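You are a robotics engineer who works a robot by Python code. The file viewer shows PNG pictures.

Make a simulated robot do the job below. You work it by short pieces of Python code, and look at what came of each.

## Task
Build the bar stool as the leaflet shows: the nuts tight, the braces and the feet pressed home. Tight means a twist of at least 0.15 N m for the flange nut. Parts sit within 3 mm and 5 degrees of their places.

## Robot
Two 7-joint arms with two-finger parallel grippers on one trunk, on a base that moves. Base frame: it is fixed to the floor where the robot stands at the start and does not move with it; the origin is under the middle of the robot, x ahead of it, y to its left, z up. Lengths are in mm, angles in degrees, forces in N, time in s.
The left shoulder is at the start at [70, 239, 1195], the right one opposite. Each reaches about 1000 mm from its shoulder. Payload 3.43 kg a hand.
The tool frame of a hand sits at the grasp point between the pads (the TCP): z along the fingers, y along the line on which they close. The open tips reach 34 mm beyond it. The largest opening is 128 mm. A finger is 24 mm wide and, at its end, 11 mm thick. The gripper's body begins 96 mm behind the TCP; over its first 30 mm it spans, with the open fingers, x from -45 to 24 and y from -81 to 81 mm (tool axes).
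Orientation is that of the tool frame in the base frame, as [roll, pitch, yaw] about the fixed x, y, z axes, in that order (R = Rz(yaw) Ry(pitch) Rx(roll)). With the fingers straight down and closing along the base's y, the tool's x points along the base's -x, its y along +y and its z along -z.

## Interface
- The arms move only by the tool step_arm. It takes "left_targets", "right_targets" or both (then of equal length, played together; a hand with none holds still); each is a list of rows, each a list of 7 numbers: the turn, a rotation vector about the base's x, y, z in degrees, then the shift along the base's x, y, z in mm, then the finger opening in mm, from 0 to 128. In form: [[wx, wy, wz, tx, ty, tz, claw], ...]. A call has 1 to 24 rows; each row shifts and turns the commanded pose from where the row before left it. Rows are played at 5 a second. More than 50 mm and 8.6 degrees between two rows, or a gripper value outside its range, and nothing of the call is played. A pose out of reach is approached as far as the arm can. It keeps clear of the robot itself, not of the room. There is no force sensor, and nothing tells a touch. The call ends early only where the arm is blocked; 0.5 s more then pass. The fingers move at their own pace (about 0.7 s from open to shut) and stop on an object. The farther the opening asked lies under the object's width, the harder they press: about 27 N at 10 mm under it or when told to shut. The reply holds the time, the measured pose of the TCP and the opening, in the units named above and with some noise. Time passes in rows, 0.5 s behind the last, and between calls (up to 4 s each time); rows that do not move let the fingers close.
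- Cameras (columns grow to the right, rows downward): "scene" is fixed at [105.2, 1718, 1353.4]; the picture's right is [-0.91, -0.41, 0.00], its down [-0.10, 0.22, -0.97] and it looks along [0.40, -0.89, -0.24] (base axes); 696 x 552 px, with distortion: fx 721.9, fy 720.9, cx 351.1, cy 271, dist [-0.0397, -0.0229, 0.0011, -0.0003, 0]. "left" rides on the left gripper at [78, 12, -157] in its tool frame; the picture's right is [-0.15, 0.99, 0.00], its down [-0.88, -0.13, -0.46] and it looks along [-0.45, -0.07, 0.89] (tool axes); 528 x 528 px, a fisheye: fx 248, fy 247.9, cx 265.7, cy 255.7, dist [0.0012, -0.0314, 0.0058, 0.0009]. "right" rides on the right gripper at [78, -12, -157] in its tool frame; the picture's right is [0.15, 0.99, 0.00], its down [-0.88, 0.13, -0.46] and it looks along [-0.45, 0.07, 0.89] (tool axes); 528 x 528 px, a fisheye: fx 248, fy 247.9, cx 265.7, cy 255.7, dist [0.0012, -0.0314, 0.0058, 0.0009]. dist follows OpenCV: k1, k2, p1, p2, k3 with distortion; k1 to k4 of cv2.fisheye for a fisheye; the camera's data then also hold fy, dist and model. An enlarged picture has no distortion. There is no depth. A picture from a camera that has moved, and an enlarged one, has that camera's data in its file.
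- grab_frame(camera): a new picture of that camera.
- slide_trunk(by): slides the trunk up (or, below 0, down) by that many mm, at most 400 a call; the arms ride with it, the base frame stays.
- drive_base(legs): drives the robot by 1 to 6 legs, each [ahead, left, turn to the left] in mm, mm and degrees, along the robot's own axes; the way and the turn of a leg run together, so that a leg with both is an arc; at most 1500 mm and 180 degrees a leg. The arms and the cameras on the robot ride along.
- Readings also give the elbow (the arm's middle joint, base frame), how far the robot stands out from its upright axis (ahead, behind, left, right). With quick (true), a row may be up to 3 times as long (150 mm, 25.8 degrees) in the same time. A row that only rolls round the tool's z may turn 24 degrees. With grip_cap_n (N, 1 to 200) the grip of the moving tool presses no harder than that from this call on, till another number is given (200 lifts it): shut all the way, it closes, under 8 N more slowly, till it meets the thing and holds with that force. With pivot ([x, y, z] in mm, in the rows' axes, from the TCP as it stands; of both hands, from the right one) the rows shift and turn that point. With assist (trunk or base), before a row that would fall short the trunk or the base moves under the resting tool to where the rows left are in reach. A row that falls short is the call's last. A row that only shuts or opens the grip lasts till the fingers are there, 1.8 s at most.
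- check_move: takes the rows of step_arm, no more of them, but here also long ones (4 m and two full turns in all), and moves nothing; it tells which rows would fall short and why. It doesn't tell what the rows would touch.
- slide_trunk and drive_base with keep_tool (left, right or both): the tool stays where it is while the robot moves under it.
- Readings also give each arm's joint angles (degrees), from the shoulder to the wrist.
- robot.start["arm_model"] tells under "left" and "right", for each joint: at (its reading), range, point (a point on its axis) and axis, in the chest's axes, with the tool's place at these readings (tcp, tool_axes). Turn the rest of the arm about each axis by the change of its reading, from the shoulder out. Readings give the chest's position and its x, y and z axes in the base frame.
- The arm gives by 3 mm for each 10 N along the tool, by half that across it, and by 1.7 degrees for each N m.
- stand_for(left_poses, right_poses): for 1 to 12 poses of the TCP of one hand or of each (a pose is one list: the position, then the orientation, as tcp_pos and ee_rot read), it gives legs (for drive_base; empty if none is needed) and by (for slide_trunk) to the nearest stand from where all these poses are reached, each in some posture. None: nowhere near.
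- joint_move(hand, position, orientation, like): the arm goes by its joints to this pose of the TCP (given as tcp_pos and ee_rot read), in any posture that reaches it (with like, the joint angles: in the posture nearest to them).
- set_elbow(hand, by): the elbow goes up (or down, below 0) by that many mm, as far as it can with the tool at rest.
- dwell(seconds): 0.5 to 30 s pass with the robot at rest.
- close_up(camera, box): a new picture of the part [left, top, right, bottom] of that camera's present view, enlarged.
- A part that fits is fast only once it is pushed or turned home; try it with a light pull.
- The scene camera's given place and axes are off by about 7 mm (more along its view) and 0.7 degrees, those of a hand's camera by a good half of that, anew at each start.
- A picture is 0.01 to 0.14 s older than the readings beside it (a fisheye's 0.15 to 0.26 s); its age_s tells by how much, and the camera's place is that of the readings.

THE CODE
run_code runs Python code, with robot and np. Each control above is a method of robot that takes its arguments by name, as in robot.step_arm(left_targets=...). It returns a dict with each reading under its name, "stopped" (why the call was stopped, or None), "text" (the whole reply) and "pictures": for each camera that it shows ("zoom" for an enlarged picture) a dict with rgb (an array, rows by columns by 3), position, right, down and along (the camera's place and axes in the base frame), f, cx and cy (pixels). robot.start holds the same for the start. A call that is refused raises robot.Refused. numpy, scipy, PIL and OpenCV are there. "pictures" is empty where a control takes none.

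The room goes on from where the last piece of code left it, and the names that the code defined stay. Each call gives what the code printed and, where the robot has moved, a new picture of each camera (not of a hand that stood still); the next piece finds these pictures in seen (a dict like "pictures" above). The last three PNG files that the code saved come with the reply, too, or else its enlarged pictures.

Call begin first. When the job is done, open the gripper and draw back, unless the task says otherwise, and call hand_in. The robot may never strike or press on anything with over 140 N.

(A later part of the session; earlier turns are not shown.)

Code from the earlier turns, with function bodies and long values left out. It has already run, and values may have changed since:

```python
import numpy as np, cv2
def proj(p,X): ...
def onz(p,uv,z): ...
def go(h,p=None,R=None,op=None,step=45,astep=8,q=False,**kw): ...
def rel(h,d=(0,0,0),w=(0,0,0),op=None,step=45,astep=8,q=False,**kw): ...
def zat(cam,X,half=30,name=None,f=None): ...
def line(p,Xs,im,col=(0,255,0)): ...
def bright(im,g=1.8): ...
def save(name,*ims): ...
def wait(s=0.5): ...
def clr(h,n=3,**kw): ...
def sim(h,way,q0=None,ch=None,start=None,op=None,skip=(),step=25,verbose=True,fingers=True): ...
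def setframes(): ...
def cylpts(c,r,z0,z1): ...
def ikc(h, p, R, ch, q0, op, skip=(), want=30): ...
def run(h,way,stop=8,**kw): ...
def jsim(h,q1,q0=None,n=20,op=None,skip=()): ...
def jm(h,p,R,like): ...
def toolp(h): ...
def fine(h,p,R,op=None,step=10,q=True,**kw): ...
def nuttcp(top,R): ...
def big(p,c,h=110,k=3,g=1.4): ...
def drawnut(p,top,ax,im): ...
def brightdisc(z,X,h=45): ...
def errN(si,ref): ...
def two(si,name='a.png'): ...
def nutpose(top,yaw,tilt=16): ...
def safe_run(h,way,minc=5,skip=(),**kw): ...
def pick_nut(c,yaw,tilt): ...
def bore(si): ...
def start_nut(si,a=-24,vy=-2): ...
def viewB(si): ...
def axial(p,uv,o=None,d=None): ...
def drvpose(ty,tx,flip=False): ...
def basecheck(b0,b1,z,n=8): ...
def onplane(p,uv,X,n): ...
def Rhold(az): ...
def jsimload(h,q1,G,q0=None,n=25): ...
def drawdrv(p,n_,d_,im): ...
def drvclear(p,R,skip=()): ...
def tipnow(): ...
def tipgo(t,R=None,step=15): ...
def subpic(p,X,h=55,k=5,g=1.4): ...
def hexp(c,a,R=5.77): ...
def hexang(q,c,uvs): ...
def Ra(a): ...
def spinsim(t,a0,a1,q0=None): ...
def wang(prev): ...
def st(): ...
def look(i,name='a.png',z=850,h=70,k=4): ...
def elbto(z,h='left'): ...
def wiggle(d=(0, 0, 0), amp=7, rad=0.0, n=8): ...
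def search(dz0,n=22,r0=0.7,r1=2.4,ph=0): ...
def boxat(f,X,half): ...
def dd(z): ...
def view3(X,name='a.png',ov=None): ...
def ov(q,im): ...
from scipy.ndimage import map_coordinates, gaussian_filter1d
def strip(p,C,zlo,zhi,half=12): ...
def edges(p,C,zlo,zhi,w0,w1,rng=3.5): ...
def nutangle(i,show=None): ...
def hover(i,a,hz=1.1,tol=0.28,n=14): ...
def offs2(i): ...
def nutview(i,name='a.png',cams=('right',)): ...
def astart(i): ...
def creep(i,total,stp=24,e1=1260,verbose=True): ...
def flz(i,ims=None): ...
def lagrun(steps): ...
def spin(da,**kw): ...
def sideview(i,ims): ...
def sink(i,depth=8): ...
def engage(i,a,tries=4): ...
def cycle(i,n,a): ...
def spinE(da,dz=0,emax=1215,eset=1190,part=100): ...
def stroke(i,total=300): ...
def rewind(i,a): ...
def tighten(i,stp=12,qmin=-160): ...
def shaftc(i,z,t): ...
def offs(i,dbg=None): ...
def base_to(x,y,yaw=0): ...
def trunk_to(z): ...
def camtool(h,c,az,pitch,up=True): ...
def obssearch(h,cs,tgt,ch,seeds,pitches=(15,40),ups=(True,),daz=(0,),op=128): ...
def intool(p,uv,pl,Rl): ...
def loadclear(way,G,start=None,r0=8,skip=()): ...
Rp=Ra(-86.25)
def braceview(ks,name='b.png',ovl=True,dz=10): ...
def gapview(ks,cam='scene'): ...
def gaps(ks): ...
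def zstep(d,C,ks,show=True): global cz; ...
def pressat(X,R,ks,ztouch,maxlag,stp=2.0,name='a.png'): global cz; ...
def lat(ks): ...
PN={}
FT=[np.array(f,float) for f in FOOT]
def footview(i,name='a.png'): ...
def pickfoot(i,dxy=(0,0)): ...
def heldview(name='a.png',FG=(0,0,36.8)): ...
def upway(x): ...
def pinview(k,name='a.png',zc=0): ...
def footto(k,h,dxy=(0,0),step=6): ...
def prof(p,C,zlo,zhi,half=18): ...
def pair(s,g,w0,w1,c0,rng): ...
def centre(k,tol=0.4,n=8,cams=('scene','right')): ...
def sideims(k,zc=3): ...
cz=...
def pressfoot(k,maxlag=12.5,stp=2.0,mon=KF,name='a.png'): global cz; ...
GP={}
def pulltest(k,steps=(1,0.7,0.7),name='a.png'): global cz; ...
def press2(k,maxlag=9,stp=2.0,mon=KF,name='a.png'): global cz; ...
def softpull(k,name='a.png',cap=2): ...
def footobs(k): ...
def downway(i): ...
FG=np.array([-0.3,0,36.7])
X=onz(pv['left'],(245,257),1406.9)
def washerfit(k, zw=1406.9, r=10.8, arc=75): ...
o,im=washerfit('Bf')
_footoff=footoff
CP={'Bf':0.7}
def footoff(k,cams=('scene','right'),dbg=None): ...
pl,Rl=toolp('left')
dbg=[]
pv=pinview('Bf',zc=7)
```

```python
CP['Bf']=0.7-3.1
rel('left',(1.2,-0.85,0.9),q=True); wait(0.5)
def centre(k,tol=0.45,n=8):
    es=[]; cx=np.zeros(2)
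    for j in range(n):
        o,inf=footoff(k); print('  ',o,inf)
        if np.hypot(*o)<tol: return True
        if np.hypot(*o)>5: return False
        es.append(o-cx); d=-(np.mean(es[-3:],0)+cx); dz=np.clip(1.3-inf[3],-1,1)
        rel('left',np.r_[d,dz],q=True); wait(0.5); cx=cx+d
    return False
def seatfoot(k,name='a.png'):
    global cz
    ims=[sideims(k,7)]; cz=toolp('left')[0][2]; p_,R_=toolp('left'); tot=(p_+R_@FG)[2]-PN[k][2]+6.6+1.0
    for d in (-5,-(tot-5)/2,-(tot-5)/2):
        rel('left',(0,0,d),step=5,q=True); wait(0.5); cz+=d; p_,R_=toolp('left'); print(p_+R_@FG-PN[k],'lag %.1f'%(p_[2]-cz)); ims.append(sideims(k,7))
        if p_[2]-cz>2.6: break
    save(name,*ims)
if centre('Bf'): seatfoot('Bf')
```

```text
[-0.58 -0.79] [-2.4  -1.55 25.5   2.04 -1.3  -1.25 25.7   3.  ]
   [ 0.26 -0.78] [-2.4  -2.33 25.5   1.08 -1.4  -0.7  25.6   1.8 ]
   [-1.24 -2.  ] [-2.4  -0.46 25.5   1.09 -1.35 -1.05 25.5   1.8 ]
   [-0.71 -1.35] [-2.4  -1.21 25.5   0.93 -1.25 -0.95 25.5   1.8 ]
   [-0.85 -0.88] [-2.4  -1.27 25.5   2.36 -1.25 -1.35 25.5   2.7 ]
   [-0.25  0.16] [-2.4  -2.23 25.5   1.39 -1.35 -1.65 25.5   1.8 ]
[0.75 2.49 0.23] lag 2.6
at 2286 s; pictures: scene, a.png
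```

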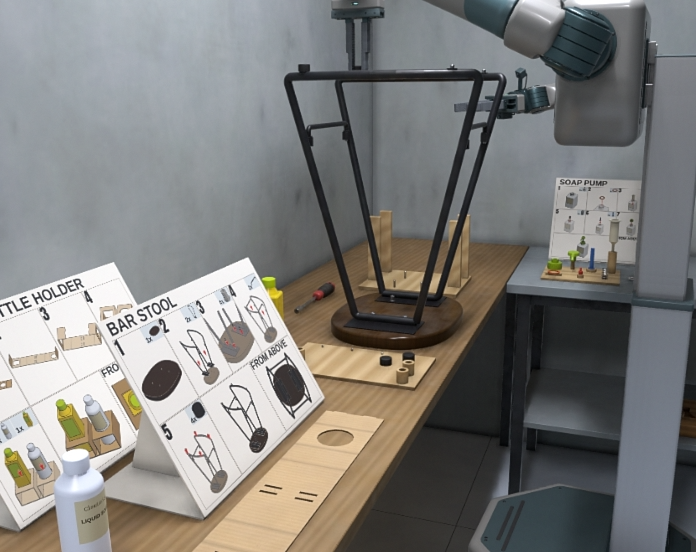

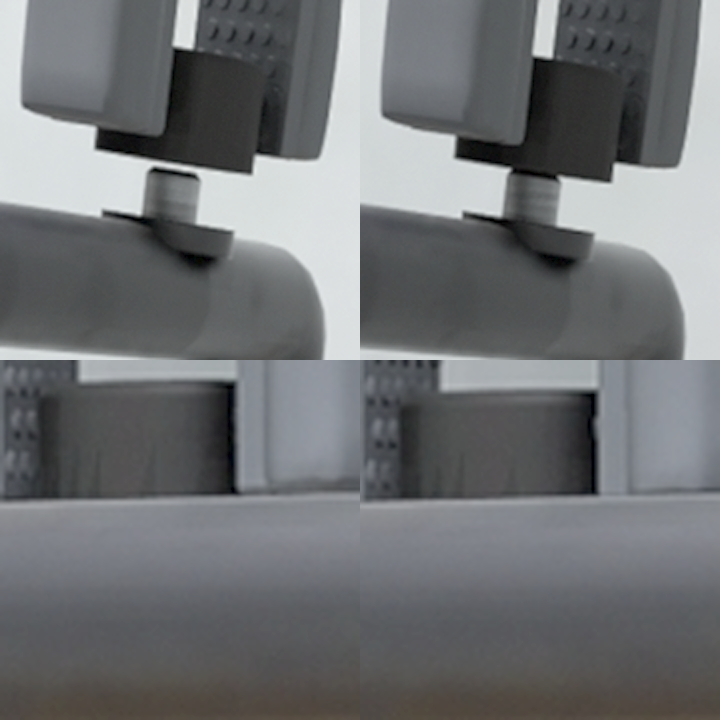

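```python
print(footoff('Bf')); pv=pinview('Bf','b.png',zc=7); ims=[]
los=np.array([0.62,0.78,0])
for d in (-0.7,1.4):
    rel('left',los*d,q=True); wait(0.5); p_,R_=toolp('left'); print(d,p_+R_@FG-PN['Bf'],'lag %.1f'%(p_[2]-cz)); ims.append(sideims('Bf',7))
    if p_[2]-cz<1.2: break
save('a.png',*ims)
```

```text
(array([-0.43,  0.02]), array([-2.4 , -2.01, 25.5 , -0.97, -1.25, -1.6 , 25.4 ,  0.9 ]))
-0.7 [0.78 2.5  0.23] lag 2.6
1.4 [1.62 2.33 0.71] lag 3.1
at 2287 s; pictures: scene, b.png, a.png
```

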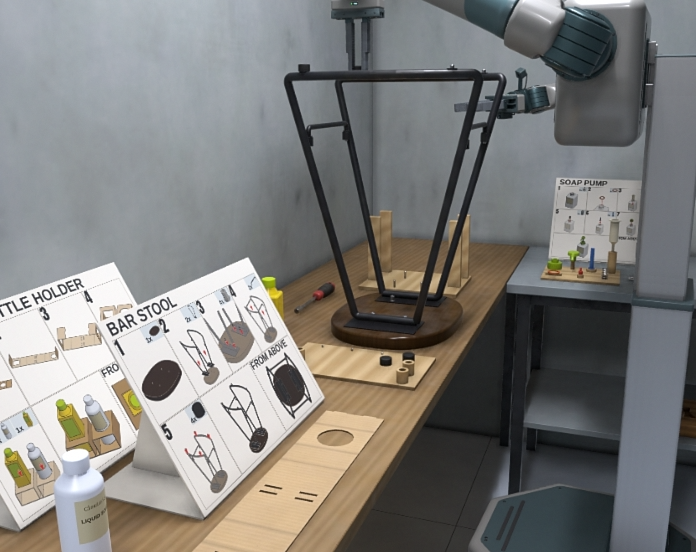

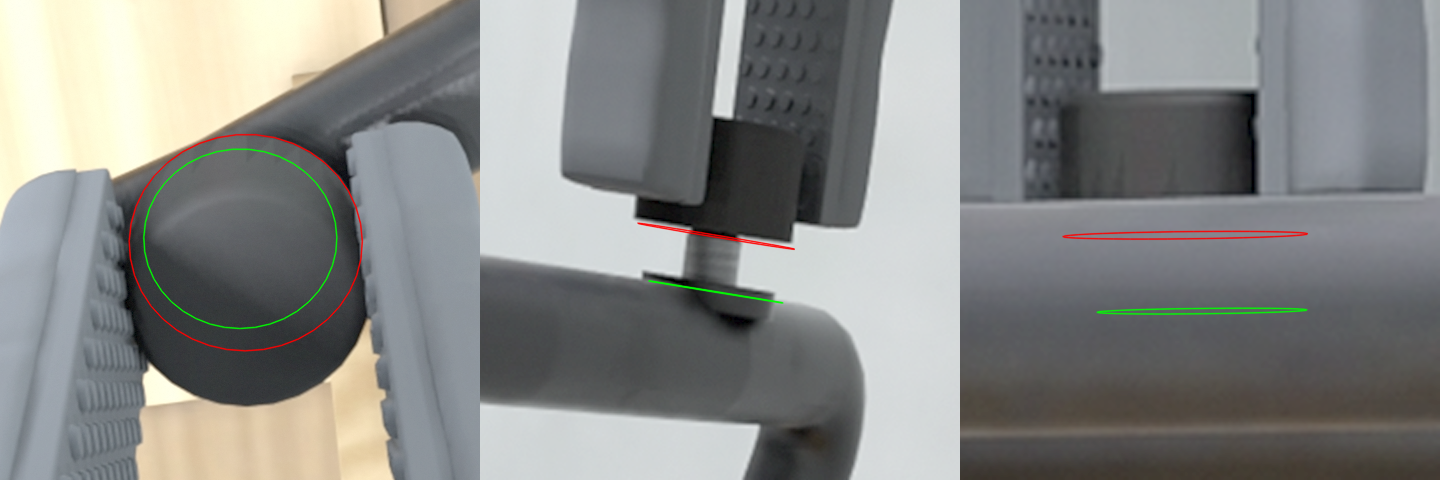

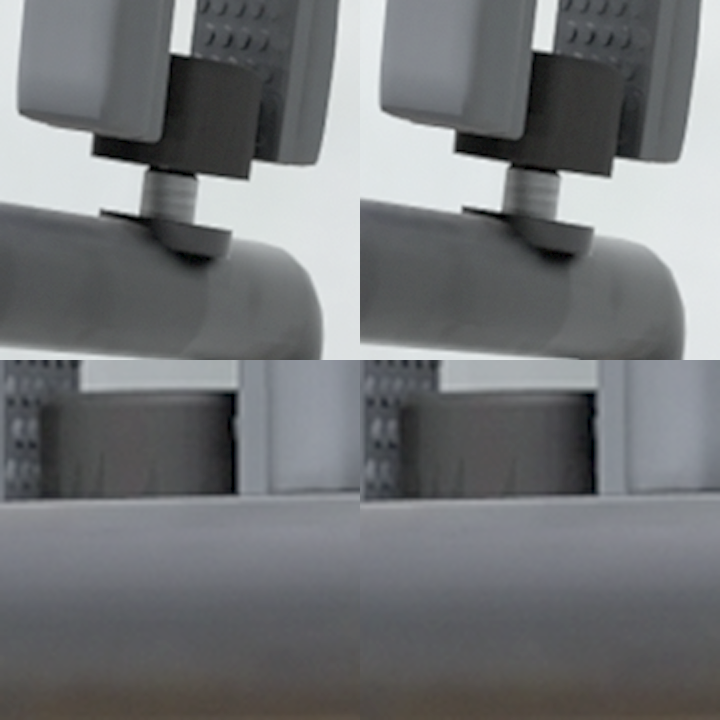

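```python
rel('left',(0,0,5.2),step=3,q=True); wait(0.5)
FE={'Bf':7.9}; CP['Bf']=0.7
def footoff(k,cams=('scene','right'),dbg=None):
    if k not in CP: return _footoff(k,cams,dbg)
    z=zat('scene',PN[k],44); pl,Rl=toolp('left'); zb=(pl+Rl@FG)[2]-1.2
    s,e,I=strip(z,PN[k],zb+9,zb+12.5,half=18); g=gaussian_filter1d(I.mean((0,2)),1.5,order=1); m=(s>2)&(s<15); w=np.clip(g[m],0,None)**6; ce=(s[m]*w).sum()/w.sum(); cf=ce-FE[k]
    z=zat('right',PN[k],33); s2,e2,I2=strip(z,PN[k],PN[k][2]-6,PN[k][2]+12,half=18); zz=np.arange(PN[k][2]-6,PN[k][2]+12,0.3); G=I2.mean(2)
    sc,cp,wp=max(pair(s2,gaussian_filter1d(G[(zz>z0)&(zz<z0+2.5)].mean(0),1.5,order=1),8.3,9.0,0,5)+(z0,) for z0 in PN[k][2]+np.array([-5.5,-4,-2.5]))[:3]
    col=G[:,(np.abs(s2-cp)>6.5)&(np.abs(s2-cp)<9)].mean(1); zb2=zz[np.argmin(gaussian_filter1d(col,1,order=1))]
    sc2,cf2,wf=pair(s2,gaussian_filter1d(G[(zz>zb2+0.5)&(zz<zb2+1.8)].mean(0),1.5,order=1),25.0,26.2,cp,4.5)
    if dbg is not None:
        for I_,xs in ((I,[cf-12.75,ce]),(I2,[cp-wp/2,cp+wp/2,cf2-wf/2,cf2+wf/2])):
            im=cv2.resize(np.clip(I_[::-1]*16,0,255).astype(np.uint8),None,fx=2,fy=6)
            for x in xs: im[::4,int(np.clip((x+18)*20+.5,0,720))]=(255,0,0)
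            dbg.append(im)
    return np.linalg.solve(np.array([e,e2]),[cf-CP[k],cf2-cp]),np.array([CP[k],cf,25.5,zb-PN[k][2],cp,cf2,wf,zb2-PN[k][2]])
ok=centre('Bf'); dbg=[]; print(footoff('Bf',dbg=dbg)); save('b.png',np.vstack(dbg))
if ok: seatfoot('Bf')
```

```text
[3.92 4.02] [ 0.7  -4.51 25.5   1.04 -1.05 -0.55 25.3   2.4 ]
(array([3.93, 4.03]), array([ 0.7 , -4.52, 25.5 ,  1.04, -1.05, -0.55, 25.3 ,  2.4 ]))
at 2289 s; pictures: scene, b.png
```

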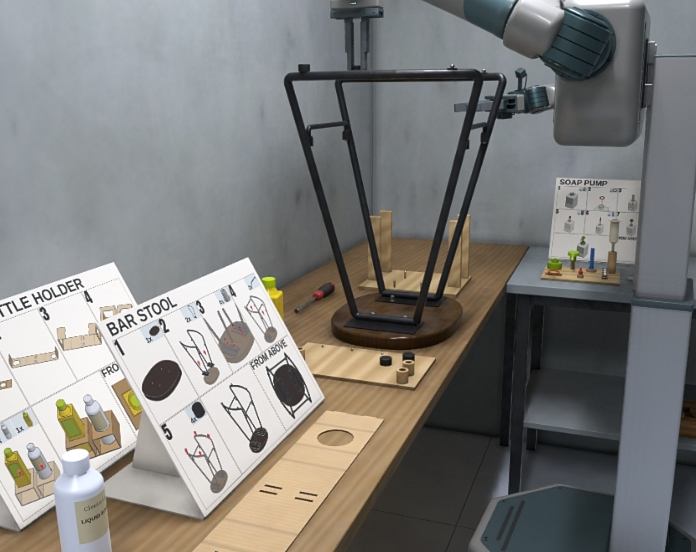

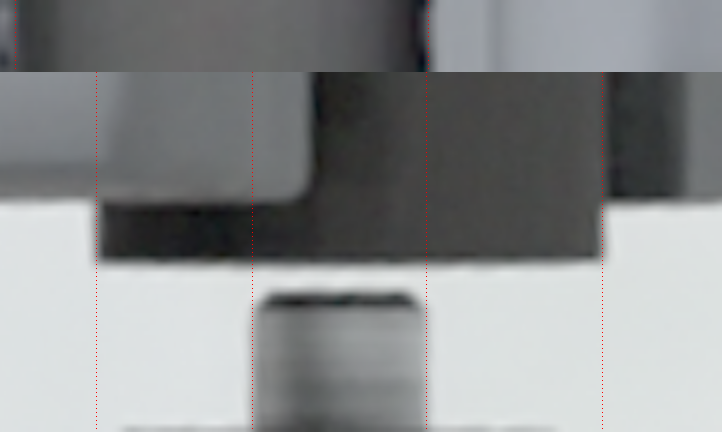

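```python
rel('left',(-3.6,-3.7,0.2),q=True); wait(0.5)
ok=centre('Bf'); dbg=[]; print(footoff('Bf',dbg=dbg)); save('b.png',np.vstack(dbg))
if ok: seatfoot('Bf')
```

```text
[-0.58 -0.  ] [ 0.7   1.23 25.5   1.72 -1.75 -2.2  25.6   2.4 ]
   [0.36 0.36] [ 0.7   0.23 25.5   0.86 -1.6  -1.55 25.5   2.1 ]
   [-0.61 -0.19] [ 0.7   1.34 25.5   0.74 -1.5  -1.85 25.5   2.1 ]
   [-0.6  -0.18] [ 0.7   1.32 25.5   0.69 -1.55 -1.9  25.4   2.1 ]
   [-0.58 -0.39] [ 0.7   1.39 25.5   2.4  -1.55 -1.75 25.5   3.3 ]
   [ 0.34 -0.22] [ 0.7   0.48 25.5   1.95 -1.65 -1.25 25.5   2.4 ]
(array([ 0.33, -0.22]), array([ 0.7 ,  0.49, 25.5 ,  1.95, -1.65, -1.25, 25.5 ,  2.4 ]))
[ 0.79 -0.01 -2.9 ] lag -1.1
[-0.43 -0.45 -5.2 ] lag -0.5
[-0.27 -0.02 -5.43] lag 2.2
at 2298 s; pictures: scene, left, b.png, a.png
```

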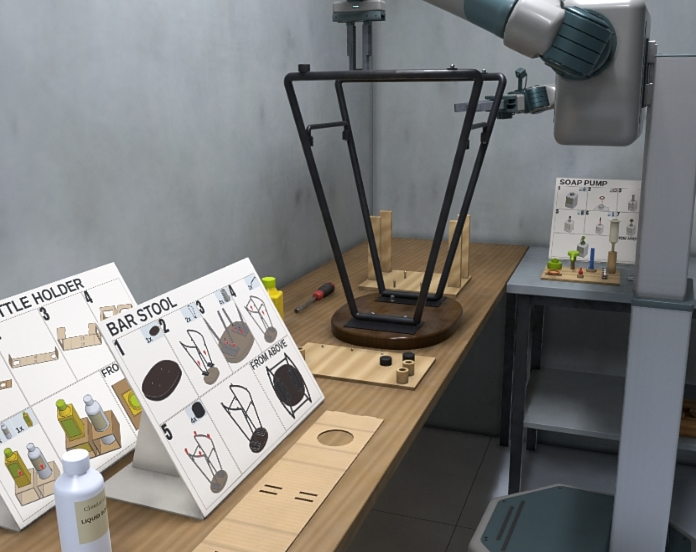

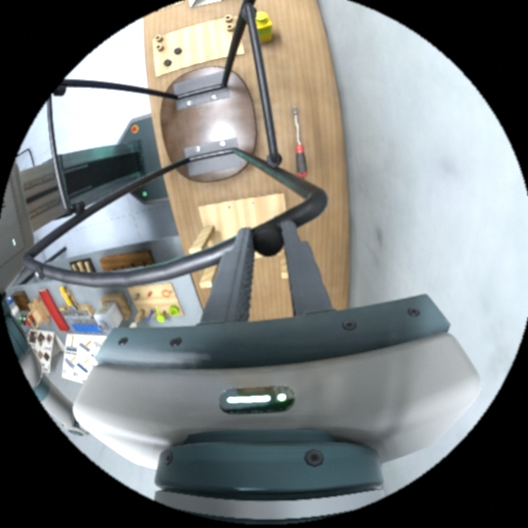

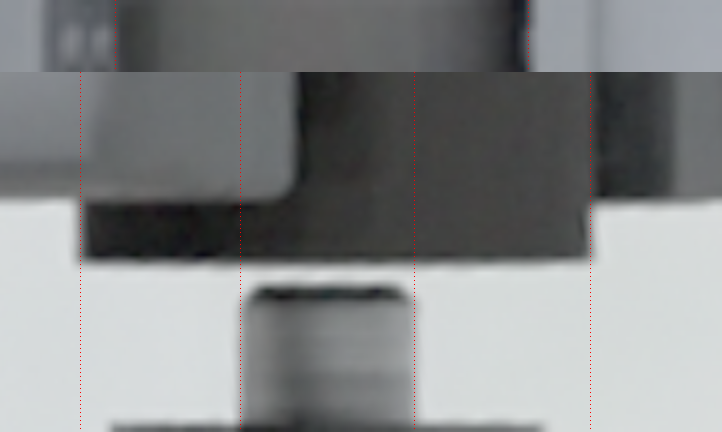

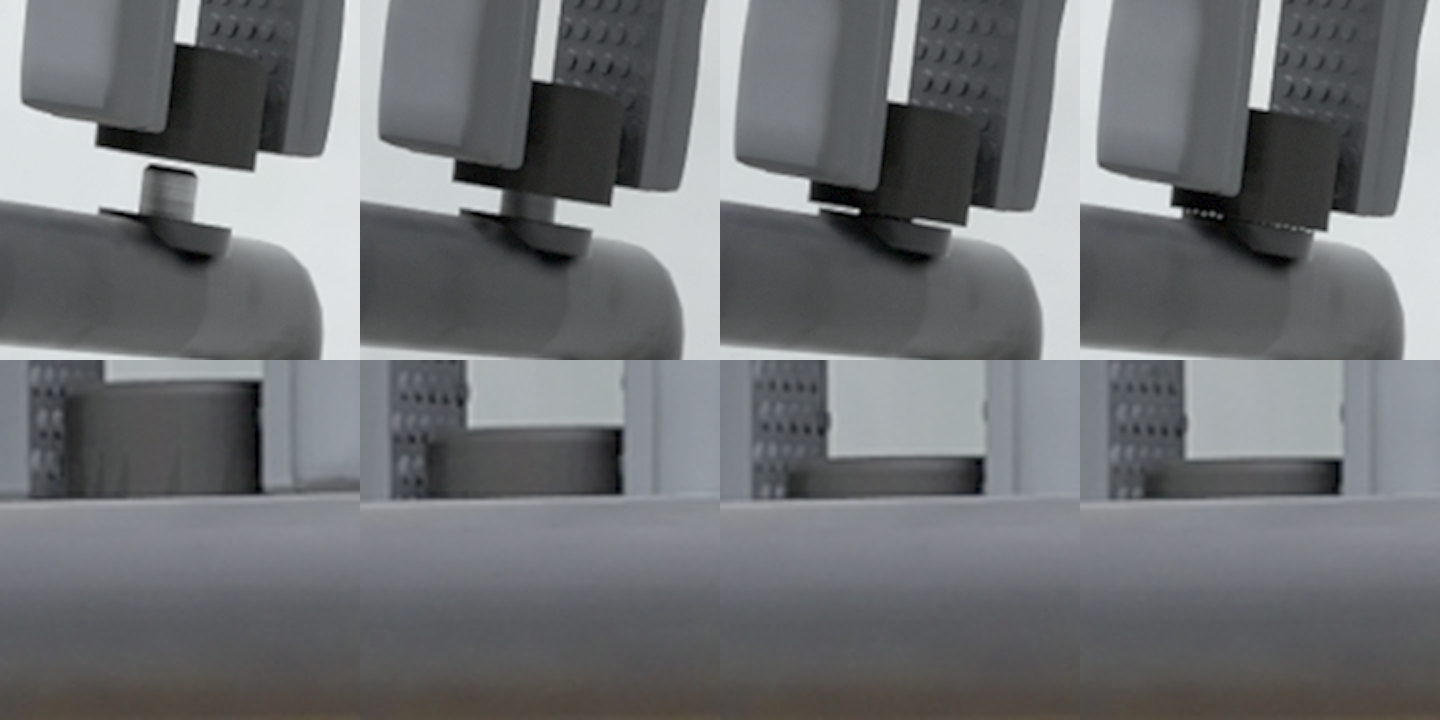

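```python
rel('left',(0,0,1.8),q=True); wait(0.5); GP['Bf']=pressfoot('Bf',maxlag=11,name='a.png'); softpull('Bf','b.png')
```

```text
[ 1.35 -0.35  2.11] lag 1.9 [0. 0. 0. 0.]
[ 1.12 -0.09 -0.55] lag 1.2 [0.   0.05 0.   0.01]
[ 0.91 -0.08 -0.98] lag 2.8 [0. 0. 0. 0.]
[ 1.08  0.12 -0.26] lag 5.5 [ 0.05  0.05 -0.01  0.01]
[ 1.06  0.14 -0.3 ] lag 7.5 [0.   0.05 0.   0.01]
[ 1.41 -0.06 -0.96] lag 8.8 [0.   0.05 0.   0.02]
[ 0.67  0.35 -0.75] lag 11.0 [0.   0.05 0.01 0.04]
after [0.   0.   0.01 0.05]
op 25.5 25.4 [ 0.04 -0.23  1.85]
at 2326 s; pictures: scene, left, a.png, b.png
```

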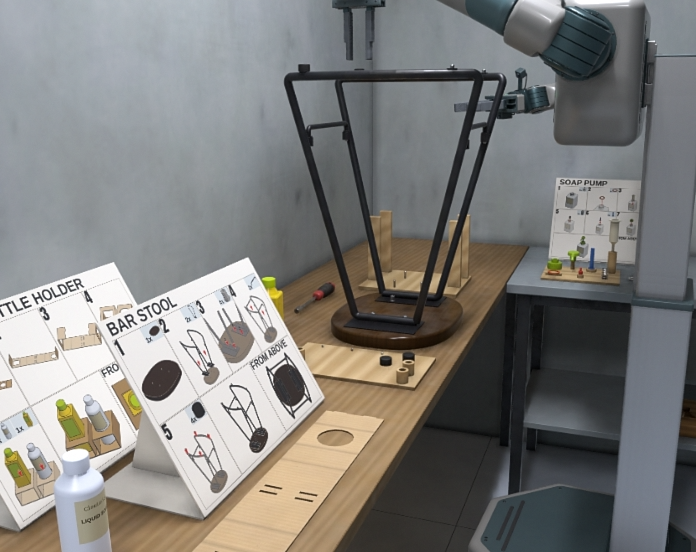

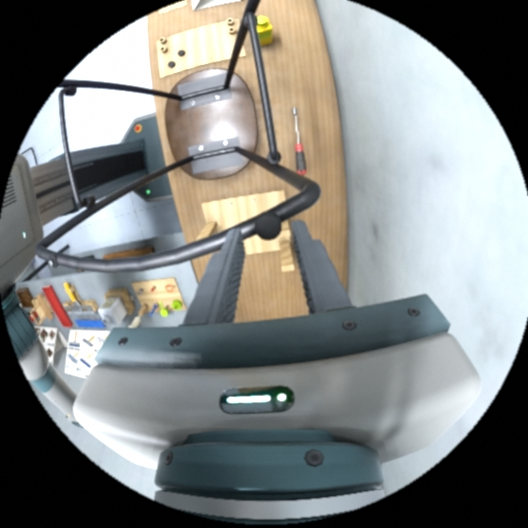

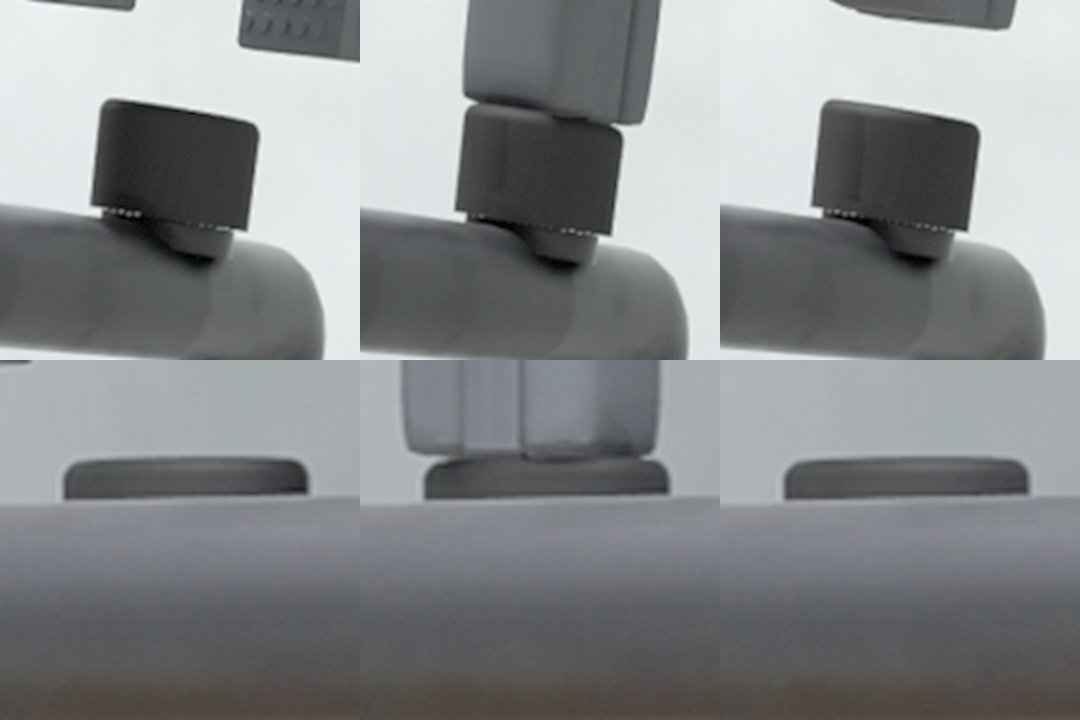

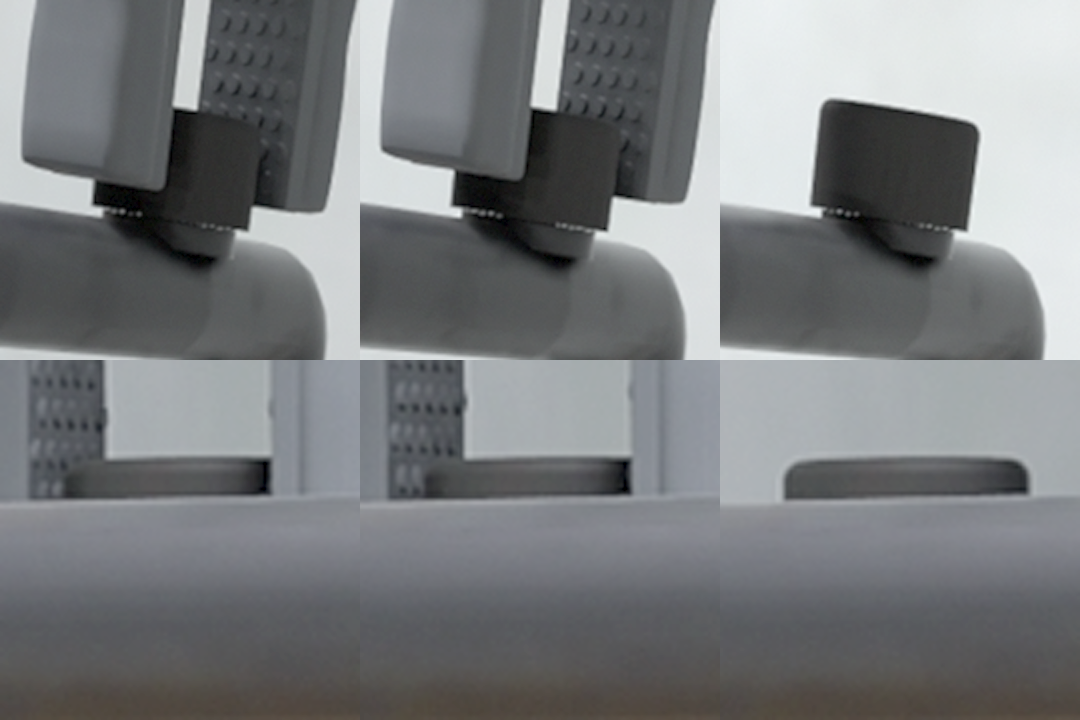

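```python
footobs('Bf'); rel('left',(0,0,40),q=True)
ok=safe_run('left',[([850,-20,1520],Rp)],step=25); basecheck((243,28),(243,170),1452,5)
base_to(243,170); trunk_to(1456); print(clr('left',1),clr('right',1))
ok=safe_run('left',[([780,320,1520],Rp)]+downway(1),step=40,op=40); wait(0.5); sim('left',[([FT[1][0],FT[1][1],845],Rp)],op=40,skip=('foot1','table')); ql_,qs_=footview(1)
```

```text
[ 850.  -20. 1520.] err 0.0 (56.0, 'tip1', 'FBf') q [ 122.    4.  -94.   66.  120. -101.  -23.] elb [ 679.  261. 1676.]
at [ 848.5  -20.8 1520.9] q [ 122.    4.  -94.   67.  120. -101.  -22.] elb [ 679.  265. 1678.] [(63.4, 'tip1', 'FBf'), (71.0, 'upper', 'Atube')]
[243.  28.] [(67.8, 'tip1', 'FBf'), (192.6, 'upper', 'Btube')]
[243.  64.] [(84.9, 'upper', 'Atube'), (169.2, 'tip-1', 'Btube')]
[243.  99.] [(101.1, 'upper', 'Atube'), (136.9, 'tip-1', 'Btube')]
[243. 134.] [(122.0, 'upper', 'Apin'), (106.5, 'tip-1', 'Btube')]
[243. 170.] [(143.3, 'upper', 'Apin'), (80.0, 'tip-1', 'Btube')]
base [245.6, 172.4, 0.0] [246.2, 168.2, 1451.7]
chest [245.7, 168.2, 1454.9]
[(143.5, 'upper', 'Apin')] [(76.8, 'tip-1', 'Btube')]
[ 780.  320. 1520.] err 0.0 (71.9, 'tip1', 'FAf') q [ 125.   32.  -94.   96.  122. -101.  -20.] elb [ 622.  608. 1673.]
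[ 790.  440. 1500.] err 0.0 (77.3, 'tip-1', 'Atube') q [ 124.   45.  -95.   98.  117. -105.  -31.] elb [ 582.  687. 1635.]
[ 750.  490. 1420.] err 0.0 (127.2, 'tip-1', 'Atube') q [ 120.   57.  -98.  112.  112. -100.  -30.] elb [ 540.  746. 1585.]
[ 730.  490. 1200.] err 0.0 (123.7, 'bump', 'Atube') q [ 101.   61. -107.  123.   90.  -80.  -25.] elb [ 543.  766. 1492.]
[ 643.44  410.94 1020.  ] err 0.0 (92.0, 'wrist', 'Atube') q [  79.   51. -115.  131.   61.  -70.    0.] elb [ 597.  719. 1387.]
[643.44 395.94 920.  ] err 0.0 (59.2, 'tip-1', 'holders') q [  68.   45. -117.  120.   52.  -64.    2.] elb [ 608.  687. 1324.]
at [ 779.8  317.2 1520.4] q [ 125.   32.  -93.   97.  122. -101.  -19.] elb [ 625.  610. 1676.] [(78.9, 'tip-1', 'Atube'), (78.9, 'tip1', 'Atube')]
at [ 790.3  442.9 1499.2] q [ 124.   45.  -95.   99.  117. -105.  -30.] elb [ 583.  691. 1637.] [(127.2, 'tip-1', 'Atube'), (133.2, 'tip1', 'Atube')]
at [ 750.9  488.6 1421.2] q [ 120.   56.  -97.  113.  112. -100.  -29.] elb [ 542.  753. 1586.] [(154.1, 'fin-1', 'Atube'), (154.7, 'tip-1', 'Atube')]
at [ 728.5  487.9 1197.9] q [ 100.   61. -107.  125.   89.  -80.  -23.] elb [ 548.  772. 1489.] [(121.3, 'wrist', 'Atube'), (129.3, 'fore', 'Atube')]
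at [ 642.6  412.4 1020.8] q [  80.   50. -117.  132.   61.  -70.    2.] elb [ 601.  722. 1387.] [(119.2, 'wrist', 'Atube'), (127.2, 'fore', 'Atube')]
at [643.6 395.1 920.2] q [  69.   44. -118.  120.   52.  -64.    2.] elb [ 613.  689. 1323.] [(59.7, 'tip-1', 'holders'), (65.5, 'tip1', 'foot1')]
[643.44 395.94 845.  ] err 0.0 (12.0, 'tip-1', 'foot0') q [  62.   41. -119.  110.   48.  -58.    1.] elb [ 608.  667. 1280.]
at 2343 s; pictures: scene, right, left, a.png
```

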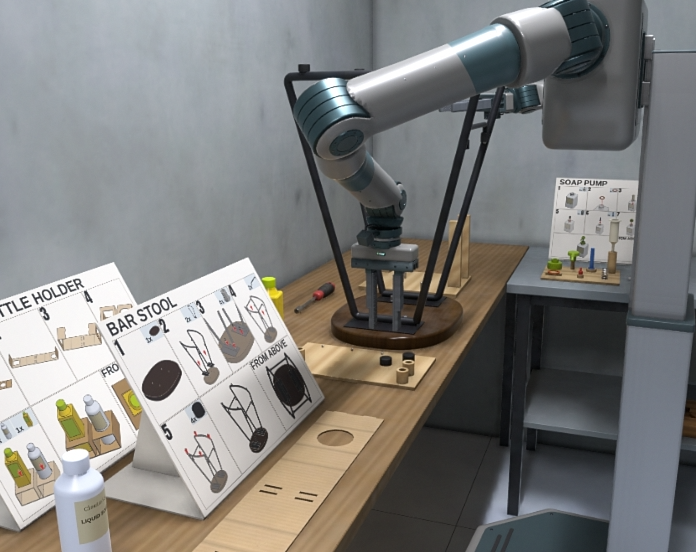

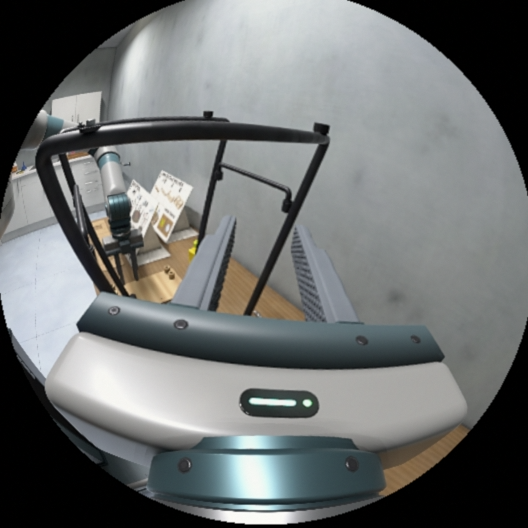

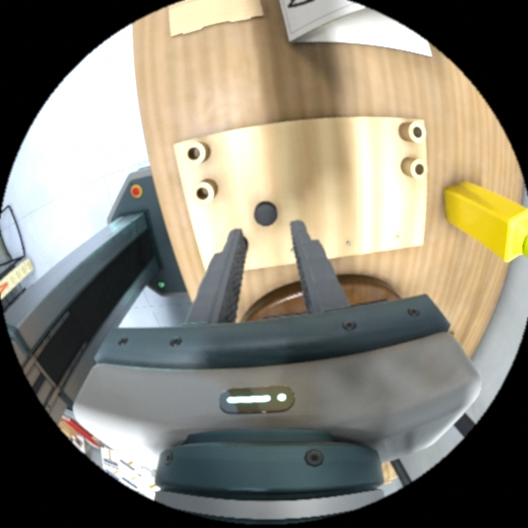

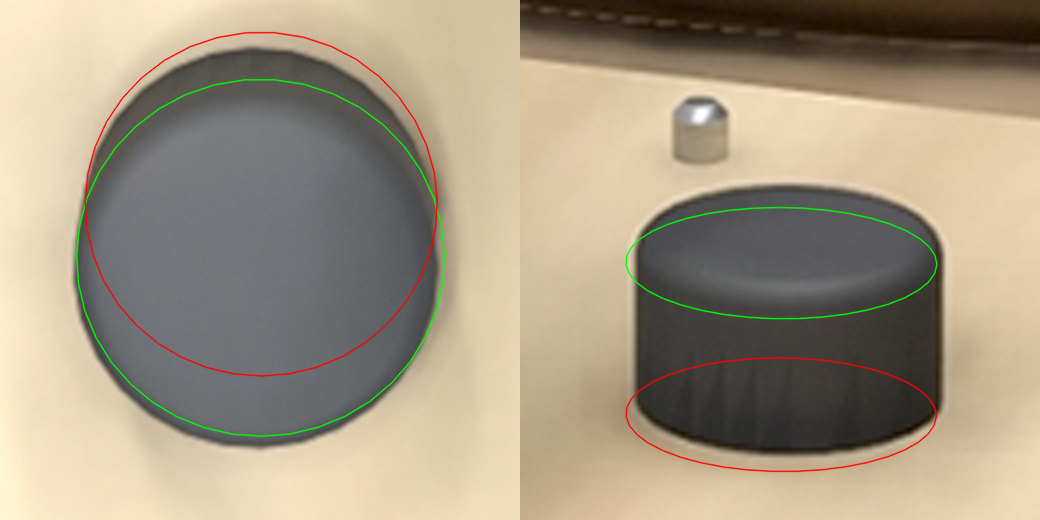

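```python
X=onz(ql_,(256,269),822); print(X-FT[1]); FT[1]=X
pickfoot(1); hv=heldview(FG=(0,0,36.5))
ok=safe_run('left',[([650,430,1000],Rp),([690,490,1200],Rp),([720,490,1420],Rp),([740,450,1510],Rp)],step=40)
basecheck((246,172),(-70,172),1455,5); basecheck((-70,172),(-70,10),1455,3)
```

```text
[-0.3  -0.25  0.75]
grasp err [ 0.78 -0.19  0.12]
op 25.4
[ 650.  430. 1000.] err 0.0 (67.9, 'tip-1', 'holders') q [  78.   52. -117.  127.   60.  -67.   -3.] elb [ 588.  727. 1385.]
[ 690.  490. 1200.] err 0.0 (105.1, 'wrist', 'Atube') q [ 102.   64. -109.  130.   89.  -81.  -20.] elb [ 524.  779. 1492.]
[ 720.  490. 1420.] err 0.0 (126.0, 'bump', 'Atube') q [ 121.   59.  -97.  117.  114. -100.  -27.] elb [ 526.  757. 1585.]
[ 740.  450. 1510.] err 0.0 (138.2, 'tip-1', 'Atube') q [ 127.   49.  -94.  106.  120. -106.  -27.] elb [ 554.  712. 1639.]
at [ 651.3  430.6 1000.4] q [  78.   52. -117.  128.   60.  -67.   -2.] elb [ 588.  734. 1384.] [(141.5, 'tip-1', 'holders'), (145.4, 'tip1', 'holders')]
at [ 690.3  491.6 1201.9] q [ 104.   64. -109.  131.   90.  -81.  -20.] elb [ 524.  783. 1494.] [(126.7, 'wrist', 'Atube'), (133.8, 'neck', 'Atube')]
at [ 718.8  484.7 1418.3] q [123.  58. -98. 118. 115. -99. -26.] elb [ 527.  758. 1589.] [(152.0, 'fin-1', 'Atube'), (152.3, 'fin1', 'Atube')]
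at [ 742.   451.8 1510.2] q [ 128.   50.  -95.  106.  121. -106.  -26.] elb [ 554.  716. 1641.] [(140.8, 'tip-1', 'Atube'), (141.6, 'tip1', 'Atube')]
[246. 172.] [(141.7, 'tip-1', 'Atube'), (76.8, 'tip-1', 'Btube')]
[167. 172.] [(146.3, 'tip1', 'Atube'), (85.0, 'tip-1', 'Btube')]
[ 88. 172.] [(158.7, 'tip1', 'Atube'), (94.1, 'tip-1', 'Btube')]
[  9. 172.] [(180.1, 'tip1', 'Atube'), (130.0, 'tip-1', 'Btube')]
[-70. 172.] [(209.4, 'tip1', 'Atube'), (179.0, 'tip1', 'Btube')]
[-70. 172.] [(209.4, 'tip1', 'Atube'), (179.0, 'tip1', 'Btube')]
[-70.  91.] [(145.4, 'tip1', 'Atube'), (209.0, 'wrist', 'sidestuff')]
[-70.  10.] [(99.4, 'tip1', 'Atube'), (201.9, 'bump', 'sidestuff')]
at 2357 s; pictures: scene, left, a.png
```

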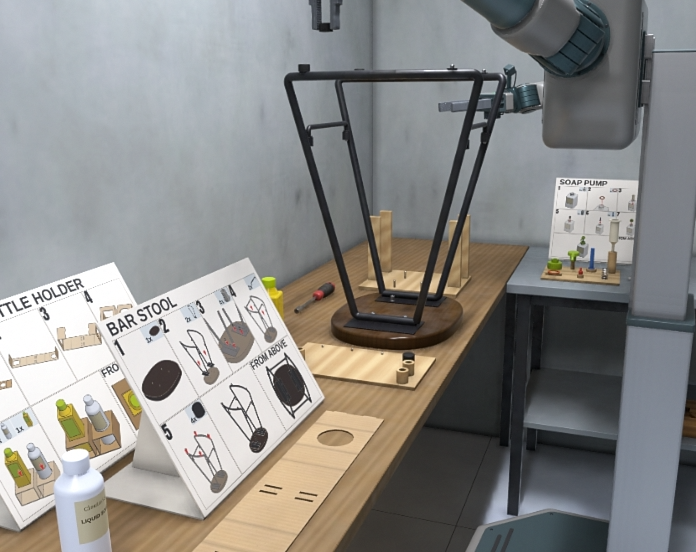

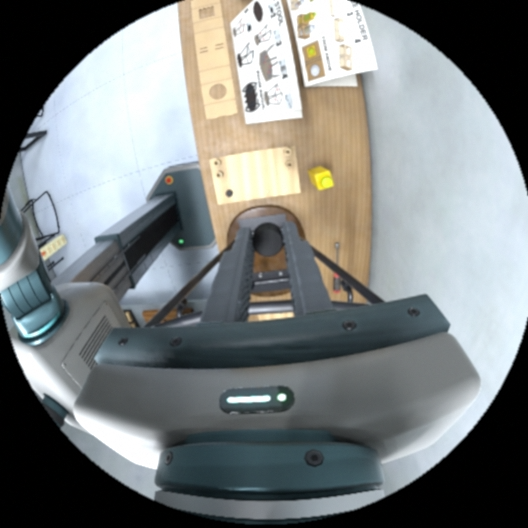

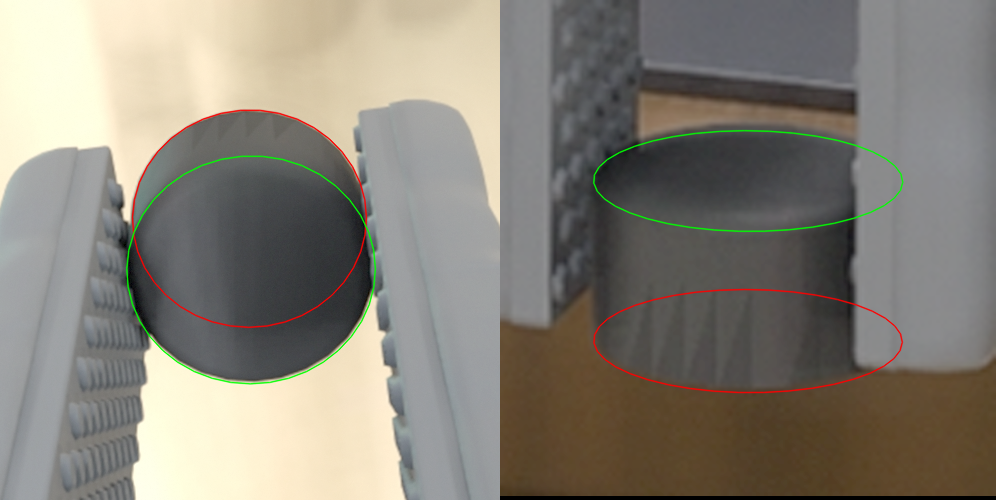

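```python
import inspect
FG=np.array([0,0,36.5])
base_to(-70,172); base_to(-70,10)
print(toolp('left')[0], toolp('right')[0])
ok=safe_run('left',[([500,100,1515],Rp),(PN['Bn']+[0,-8,92],Rp)])
wait(0.5)
pv=pinview('Bn')
```

```text
base [-70.5, 169.2, -0.0] [-71.7, 172.6, 1454.9]
base [-70.5, 12.3, 0.1] [-68.8, 12.5, 1455.9]
[ 427.02  293.25 1511.08] [ 363.89 -357.73 1324.54]
[ 500.  100. 1515.] err 0.0 (79.5, 'tip1', 'Atube') q [ 123.   23.  -95.   87.  120. -100.  -21.] elb [ 338.  388. 1679.]
[ 574.05  -82.25 1506.3 ] err 0.0 (53.3, 'tip-1', 'Bpin') q [ 119.   -6.  -96.   49.  118. -102.  -30.] elb [ 368.  172. 1658.]
at [ 499.8   99.4 1515.7] q [124.  23. -95.  88. 121. -99. -20.] elb [ 332.  396. 1679.] [(147.0, 'tip1', 'Atube'), (147.3, 'tip-1', 'Atube')]
at [ 573.4  -80.4 1507.4] q [ 119.   -5.  -96.   51.  118. -102.  -29.] elb [ 367.  184. 1661.] [(54.4, 'tip-1', 'Bpin'), (54.4, 'tip1', 'Bpin')]
at 2366 s; pictures: scene, right, left, a.png
```

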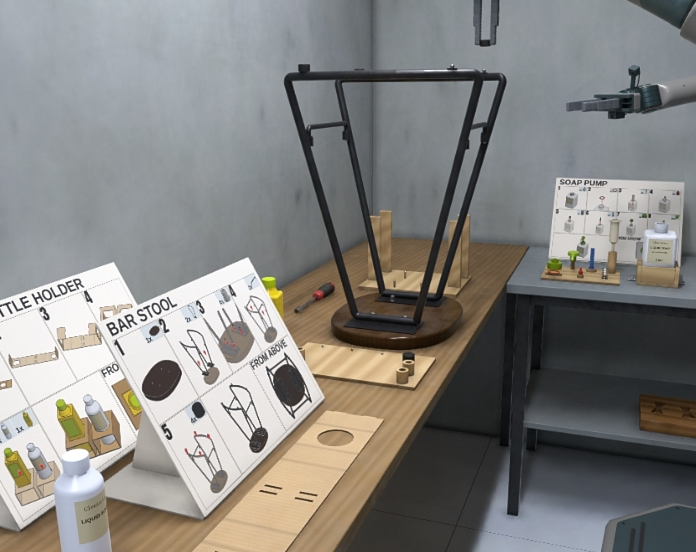

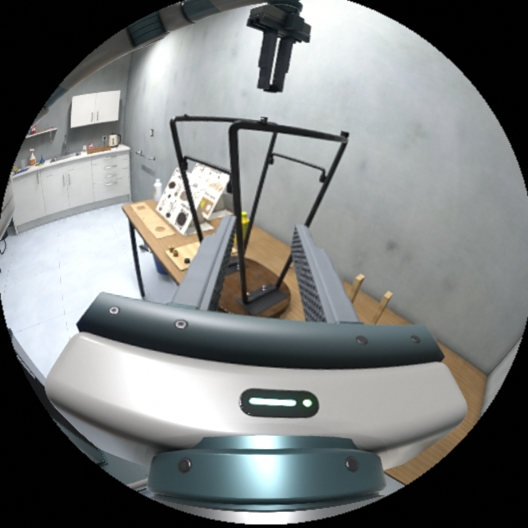

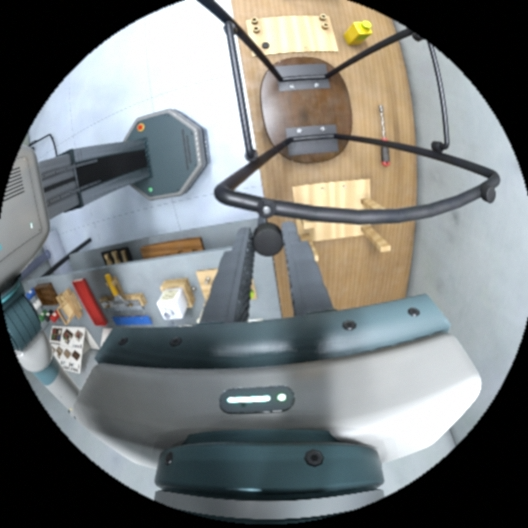

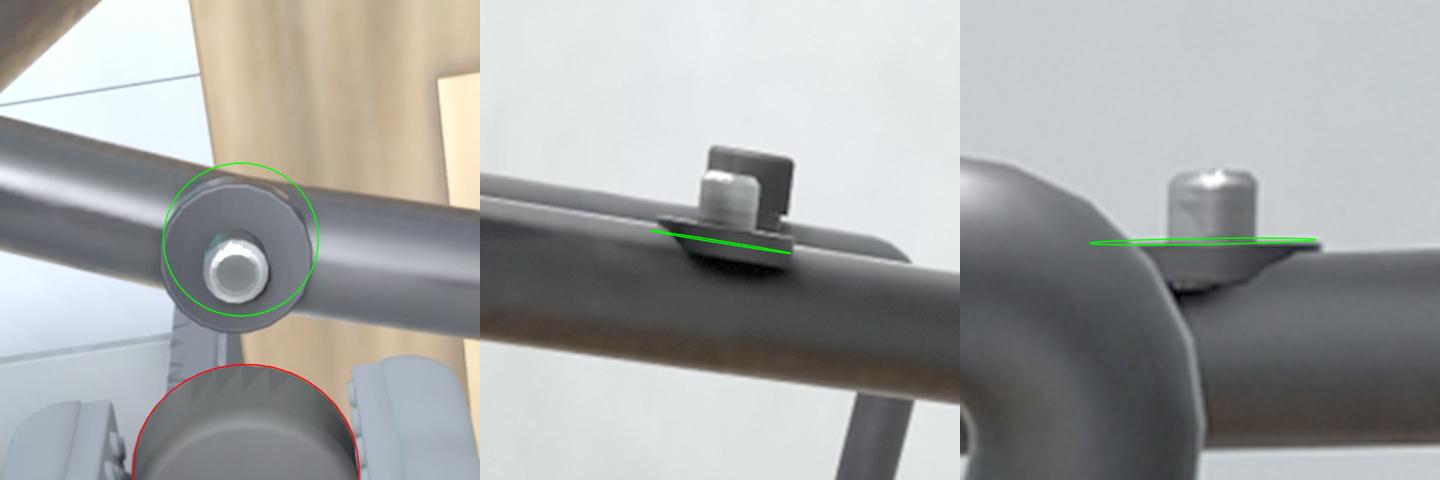

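```python
w=onz(pv['left'],(236.5,258),1406.9); print(w, w-PN['Bn'])
PN['Bn'][:2]=w[:2]
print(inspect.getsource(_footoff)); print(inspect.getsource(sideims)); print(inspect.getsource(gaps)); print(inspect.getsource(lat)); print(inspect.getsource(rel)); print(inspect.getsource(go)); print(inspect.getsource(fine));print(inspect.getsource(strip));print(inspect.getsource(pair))
print(toolp('right'), seen['right']['position'])
```

```text
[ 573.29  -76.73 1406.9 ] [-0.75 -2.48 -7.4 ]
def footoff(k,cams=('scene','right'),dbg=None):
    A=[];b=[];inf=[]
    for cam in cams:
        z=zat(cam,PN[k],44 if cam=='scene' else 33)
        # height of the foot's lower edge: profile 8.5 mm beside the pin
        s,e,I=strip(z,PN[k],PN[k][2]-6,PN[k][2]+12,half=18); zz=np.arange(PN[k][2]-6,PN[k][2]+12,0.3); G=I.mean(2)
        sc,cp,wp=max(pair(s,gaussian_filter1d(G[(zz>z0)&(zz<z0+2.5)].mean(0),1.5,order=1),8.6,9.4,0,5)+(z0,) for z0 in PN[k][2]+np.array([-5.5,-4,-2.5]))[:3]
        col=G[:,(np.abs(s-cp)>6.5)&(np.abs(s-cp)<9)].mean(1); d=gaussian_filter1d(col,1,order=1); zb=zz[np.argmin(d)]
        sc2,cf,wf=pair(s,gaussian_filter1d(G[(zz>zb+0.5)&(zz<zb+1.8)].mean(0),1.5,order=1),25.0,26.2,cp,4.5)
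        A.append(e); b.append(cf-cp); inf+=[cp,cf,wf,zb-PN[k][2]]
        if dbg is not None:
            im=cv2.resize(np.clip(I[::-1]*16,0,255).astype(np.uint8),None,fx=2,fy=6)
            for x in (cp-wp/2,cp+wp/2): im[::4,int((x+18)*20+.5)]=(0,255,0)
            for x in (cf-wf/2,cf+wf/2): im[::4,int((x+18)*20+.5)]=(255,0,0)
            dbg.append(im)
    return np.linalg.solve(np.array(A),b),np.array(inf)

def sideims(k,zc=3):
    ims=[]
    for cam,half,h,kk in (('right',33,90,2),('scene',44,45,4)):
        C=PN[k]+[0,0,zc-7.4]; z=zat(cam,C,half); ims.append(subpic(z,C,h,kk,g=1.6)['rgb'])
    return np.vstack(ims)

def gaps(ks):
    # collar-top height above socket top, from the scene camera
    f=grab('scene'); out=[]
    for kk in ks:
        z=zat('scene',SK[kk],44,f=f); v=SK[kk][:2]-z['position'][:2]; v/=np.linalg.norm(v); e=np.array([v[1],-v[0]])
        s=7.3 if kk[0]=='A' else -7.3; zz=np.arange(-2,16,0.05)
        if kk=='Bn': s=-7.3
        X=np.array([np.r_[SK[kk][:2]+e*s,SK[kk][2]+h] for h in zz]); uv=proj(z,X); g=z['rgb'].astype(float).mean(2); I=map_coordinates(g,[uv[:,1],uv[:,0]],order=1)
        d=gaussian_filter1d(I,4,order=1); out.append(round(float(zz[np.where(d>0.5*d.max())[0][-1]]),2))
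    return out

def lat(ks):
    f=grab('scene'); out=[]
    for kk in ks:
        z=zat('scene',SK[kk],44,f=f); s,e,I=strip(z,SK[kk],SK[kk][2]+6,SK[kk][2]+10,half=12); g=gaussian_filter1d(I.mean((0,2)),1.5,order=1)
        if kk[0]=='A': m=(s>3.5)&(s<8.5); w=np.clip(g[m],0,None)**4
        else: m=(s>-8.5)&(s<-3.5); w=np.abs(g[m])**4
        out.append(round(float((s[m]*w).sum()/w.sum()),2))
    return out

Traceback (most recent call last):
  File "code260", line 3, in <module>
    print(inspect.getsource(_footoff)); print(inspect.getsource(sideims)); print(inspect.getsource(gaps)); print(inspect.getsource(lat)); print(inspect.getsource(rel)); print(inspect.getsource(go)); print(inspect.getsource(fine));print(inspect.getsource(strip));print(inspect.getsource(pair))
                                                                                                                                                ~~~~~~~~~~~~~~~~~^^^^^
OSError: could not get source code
at 2366 s; pictures: none, as the robot has not moved
```

```python
pr,Rr=toolp('right'); print(pr)
ok=safe_run('right',[(pr+[-20,70,0],Rr)])
wait(0.5)
print(footto('Bn',15)); wait(0.5)
pv=pinview('Bn',zc=8)
```

```text
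[ 363.86 -361.01 1323.97]
[ 343.86 -291.01 1323.97] err 0.0 (202.4, 'wrist', 'sidestuff') q [ 107.  106. -127.  141.    2.   13. -112.] elb [ -85. -652. 1407.]
at [ 343.1 -290.2 1322. ] q [ 106.  107. -126.  141.    2.   14. -113.] elb [ -91. -643. 1410.] [(203.7, 'wrist', 'sidestuff'), (211.7, 'fore', 'sidestuff')]
[ 0.61 -0.46 -2.94]
at 2371 s; pictures: scene, right, left, a.png
```

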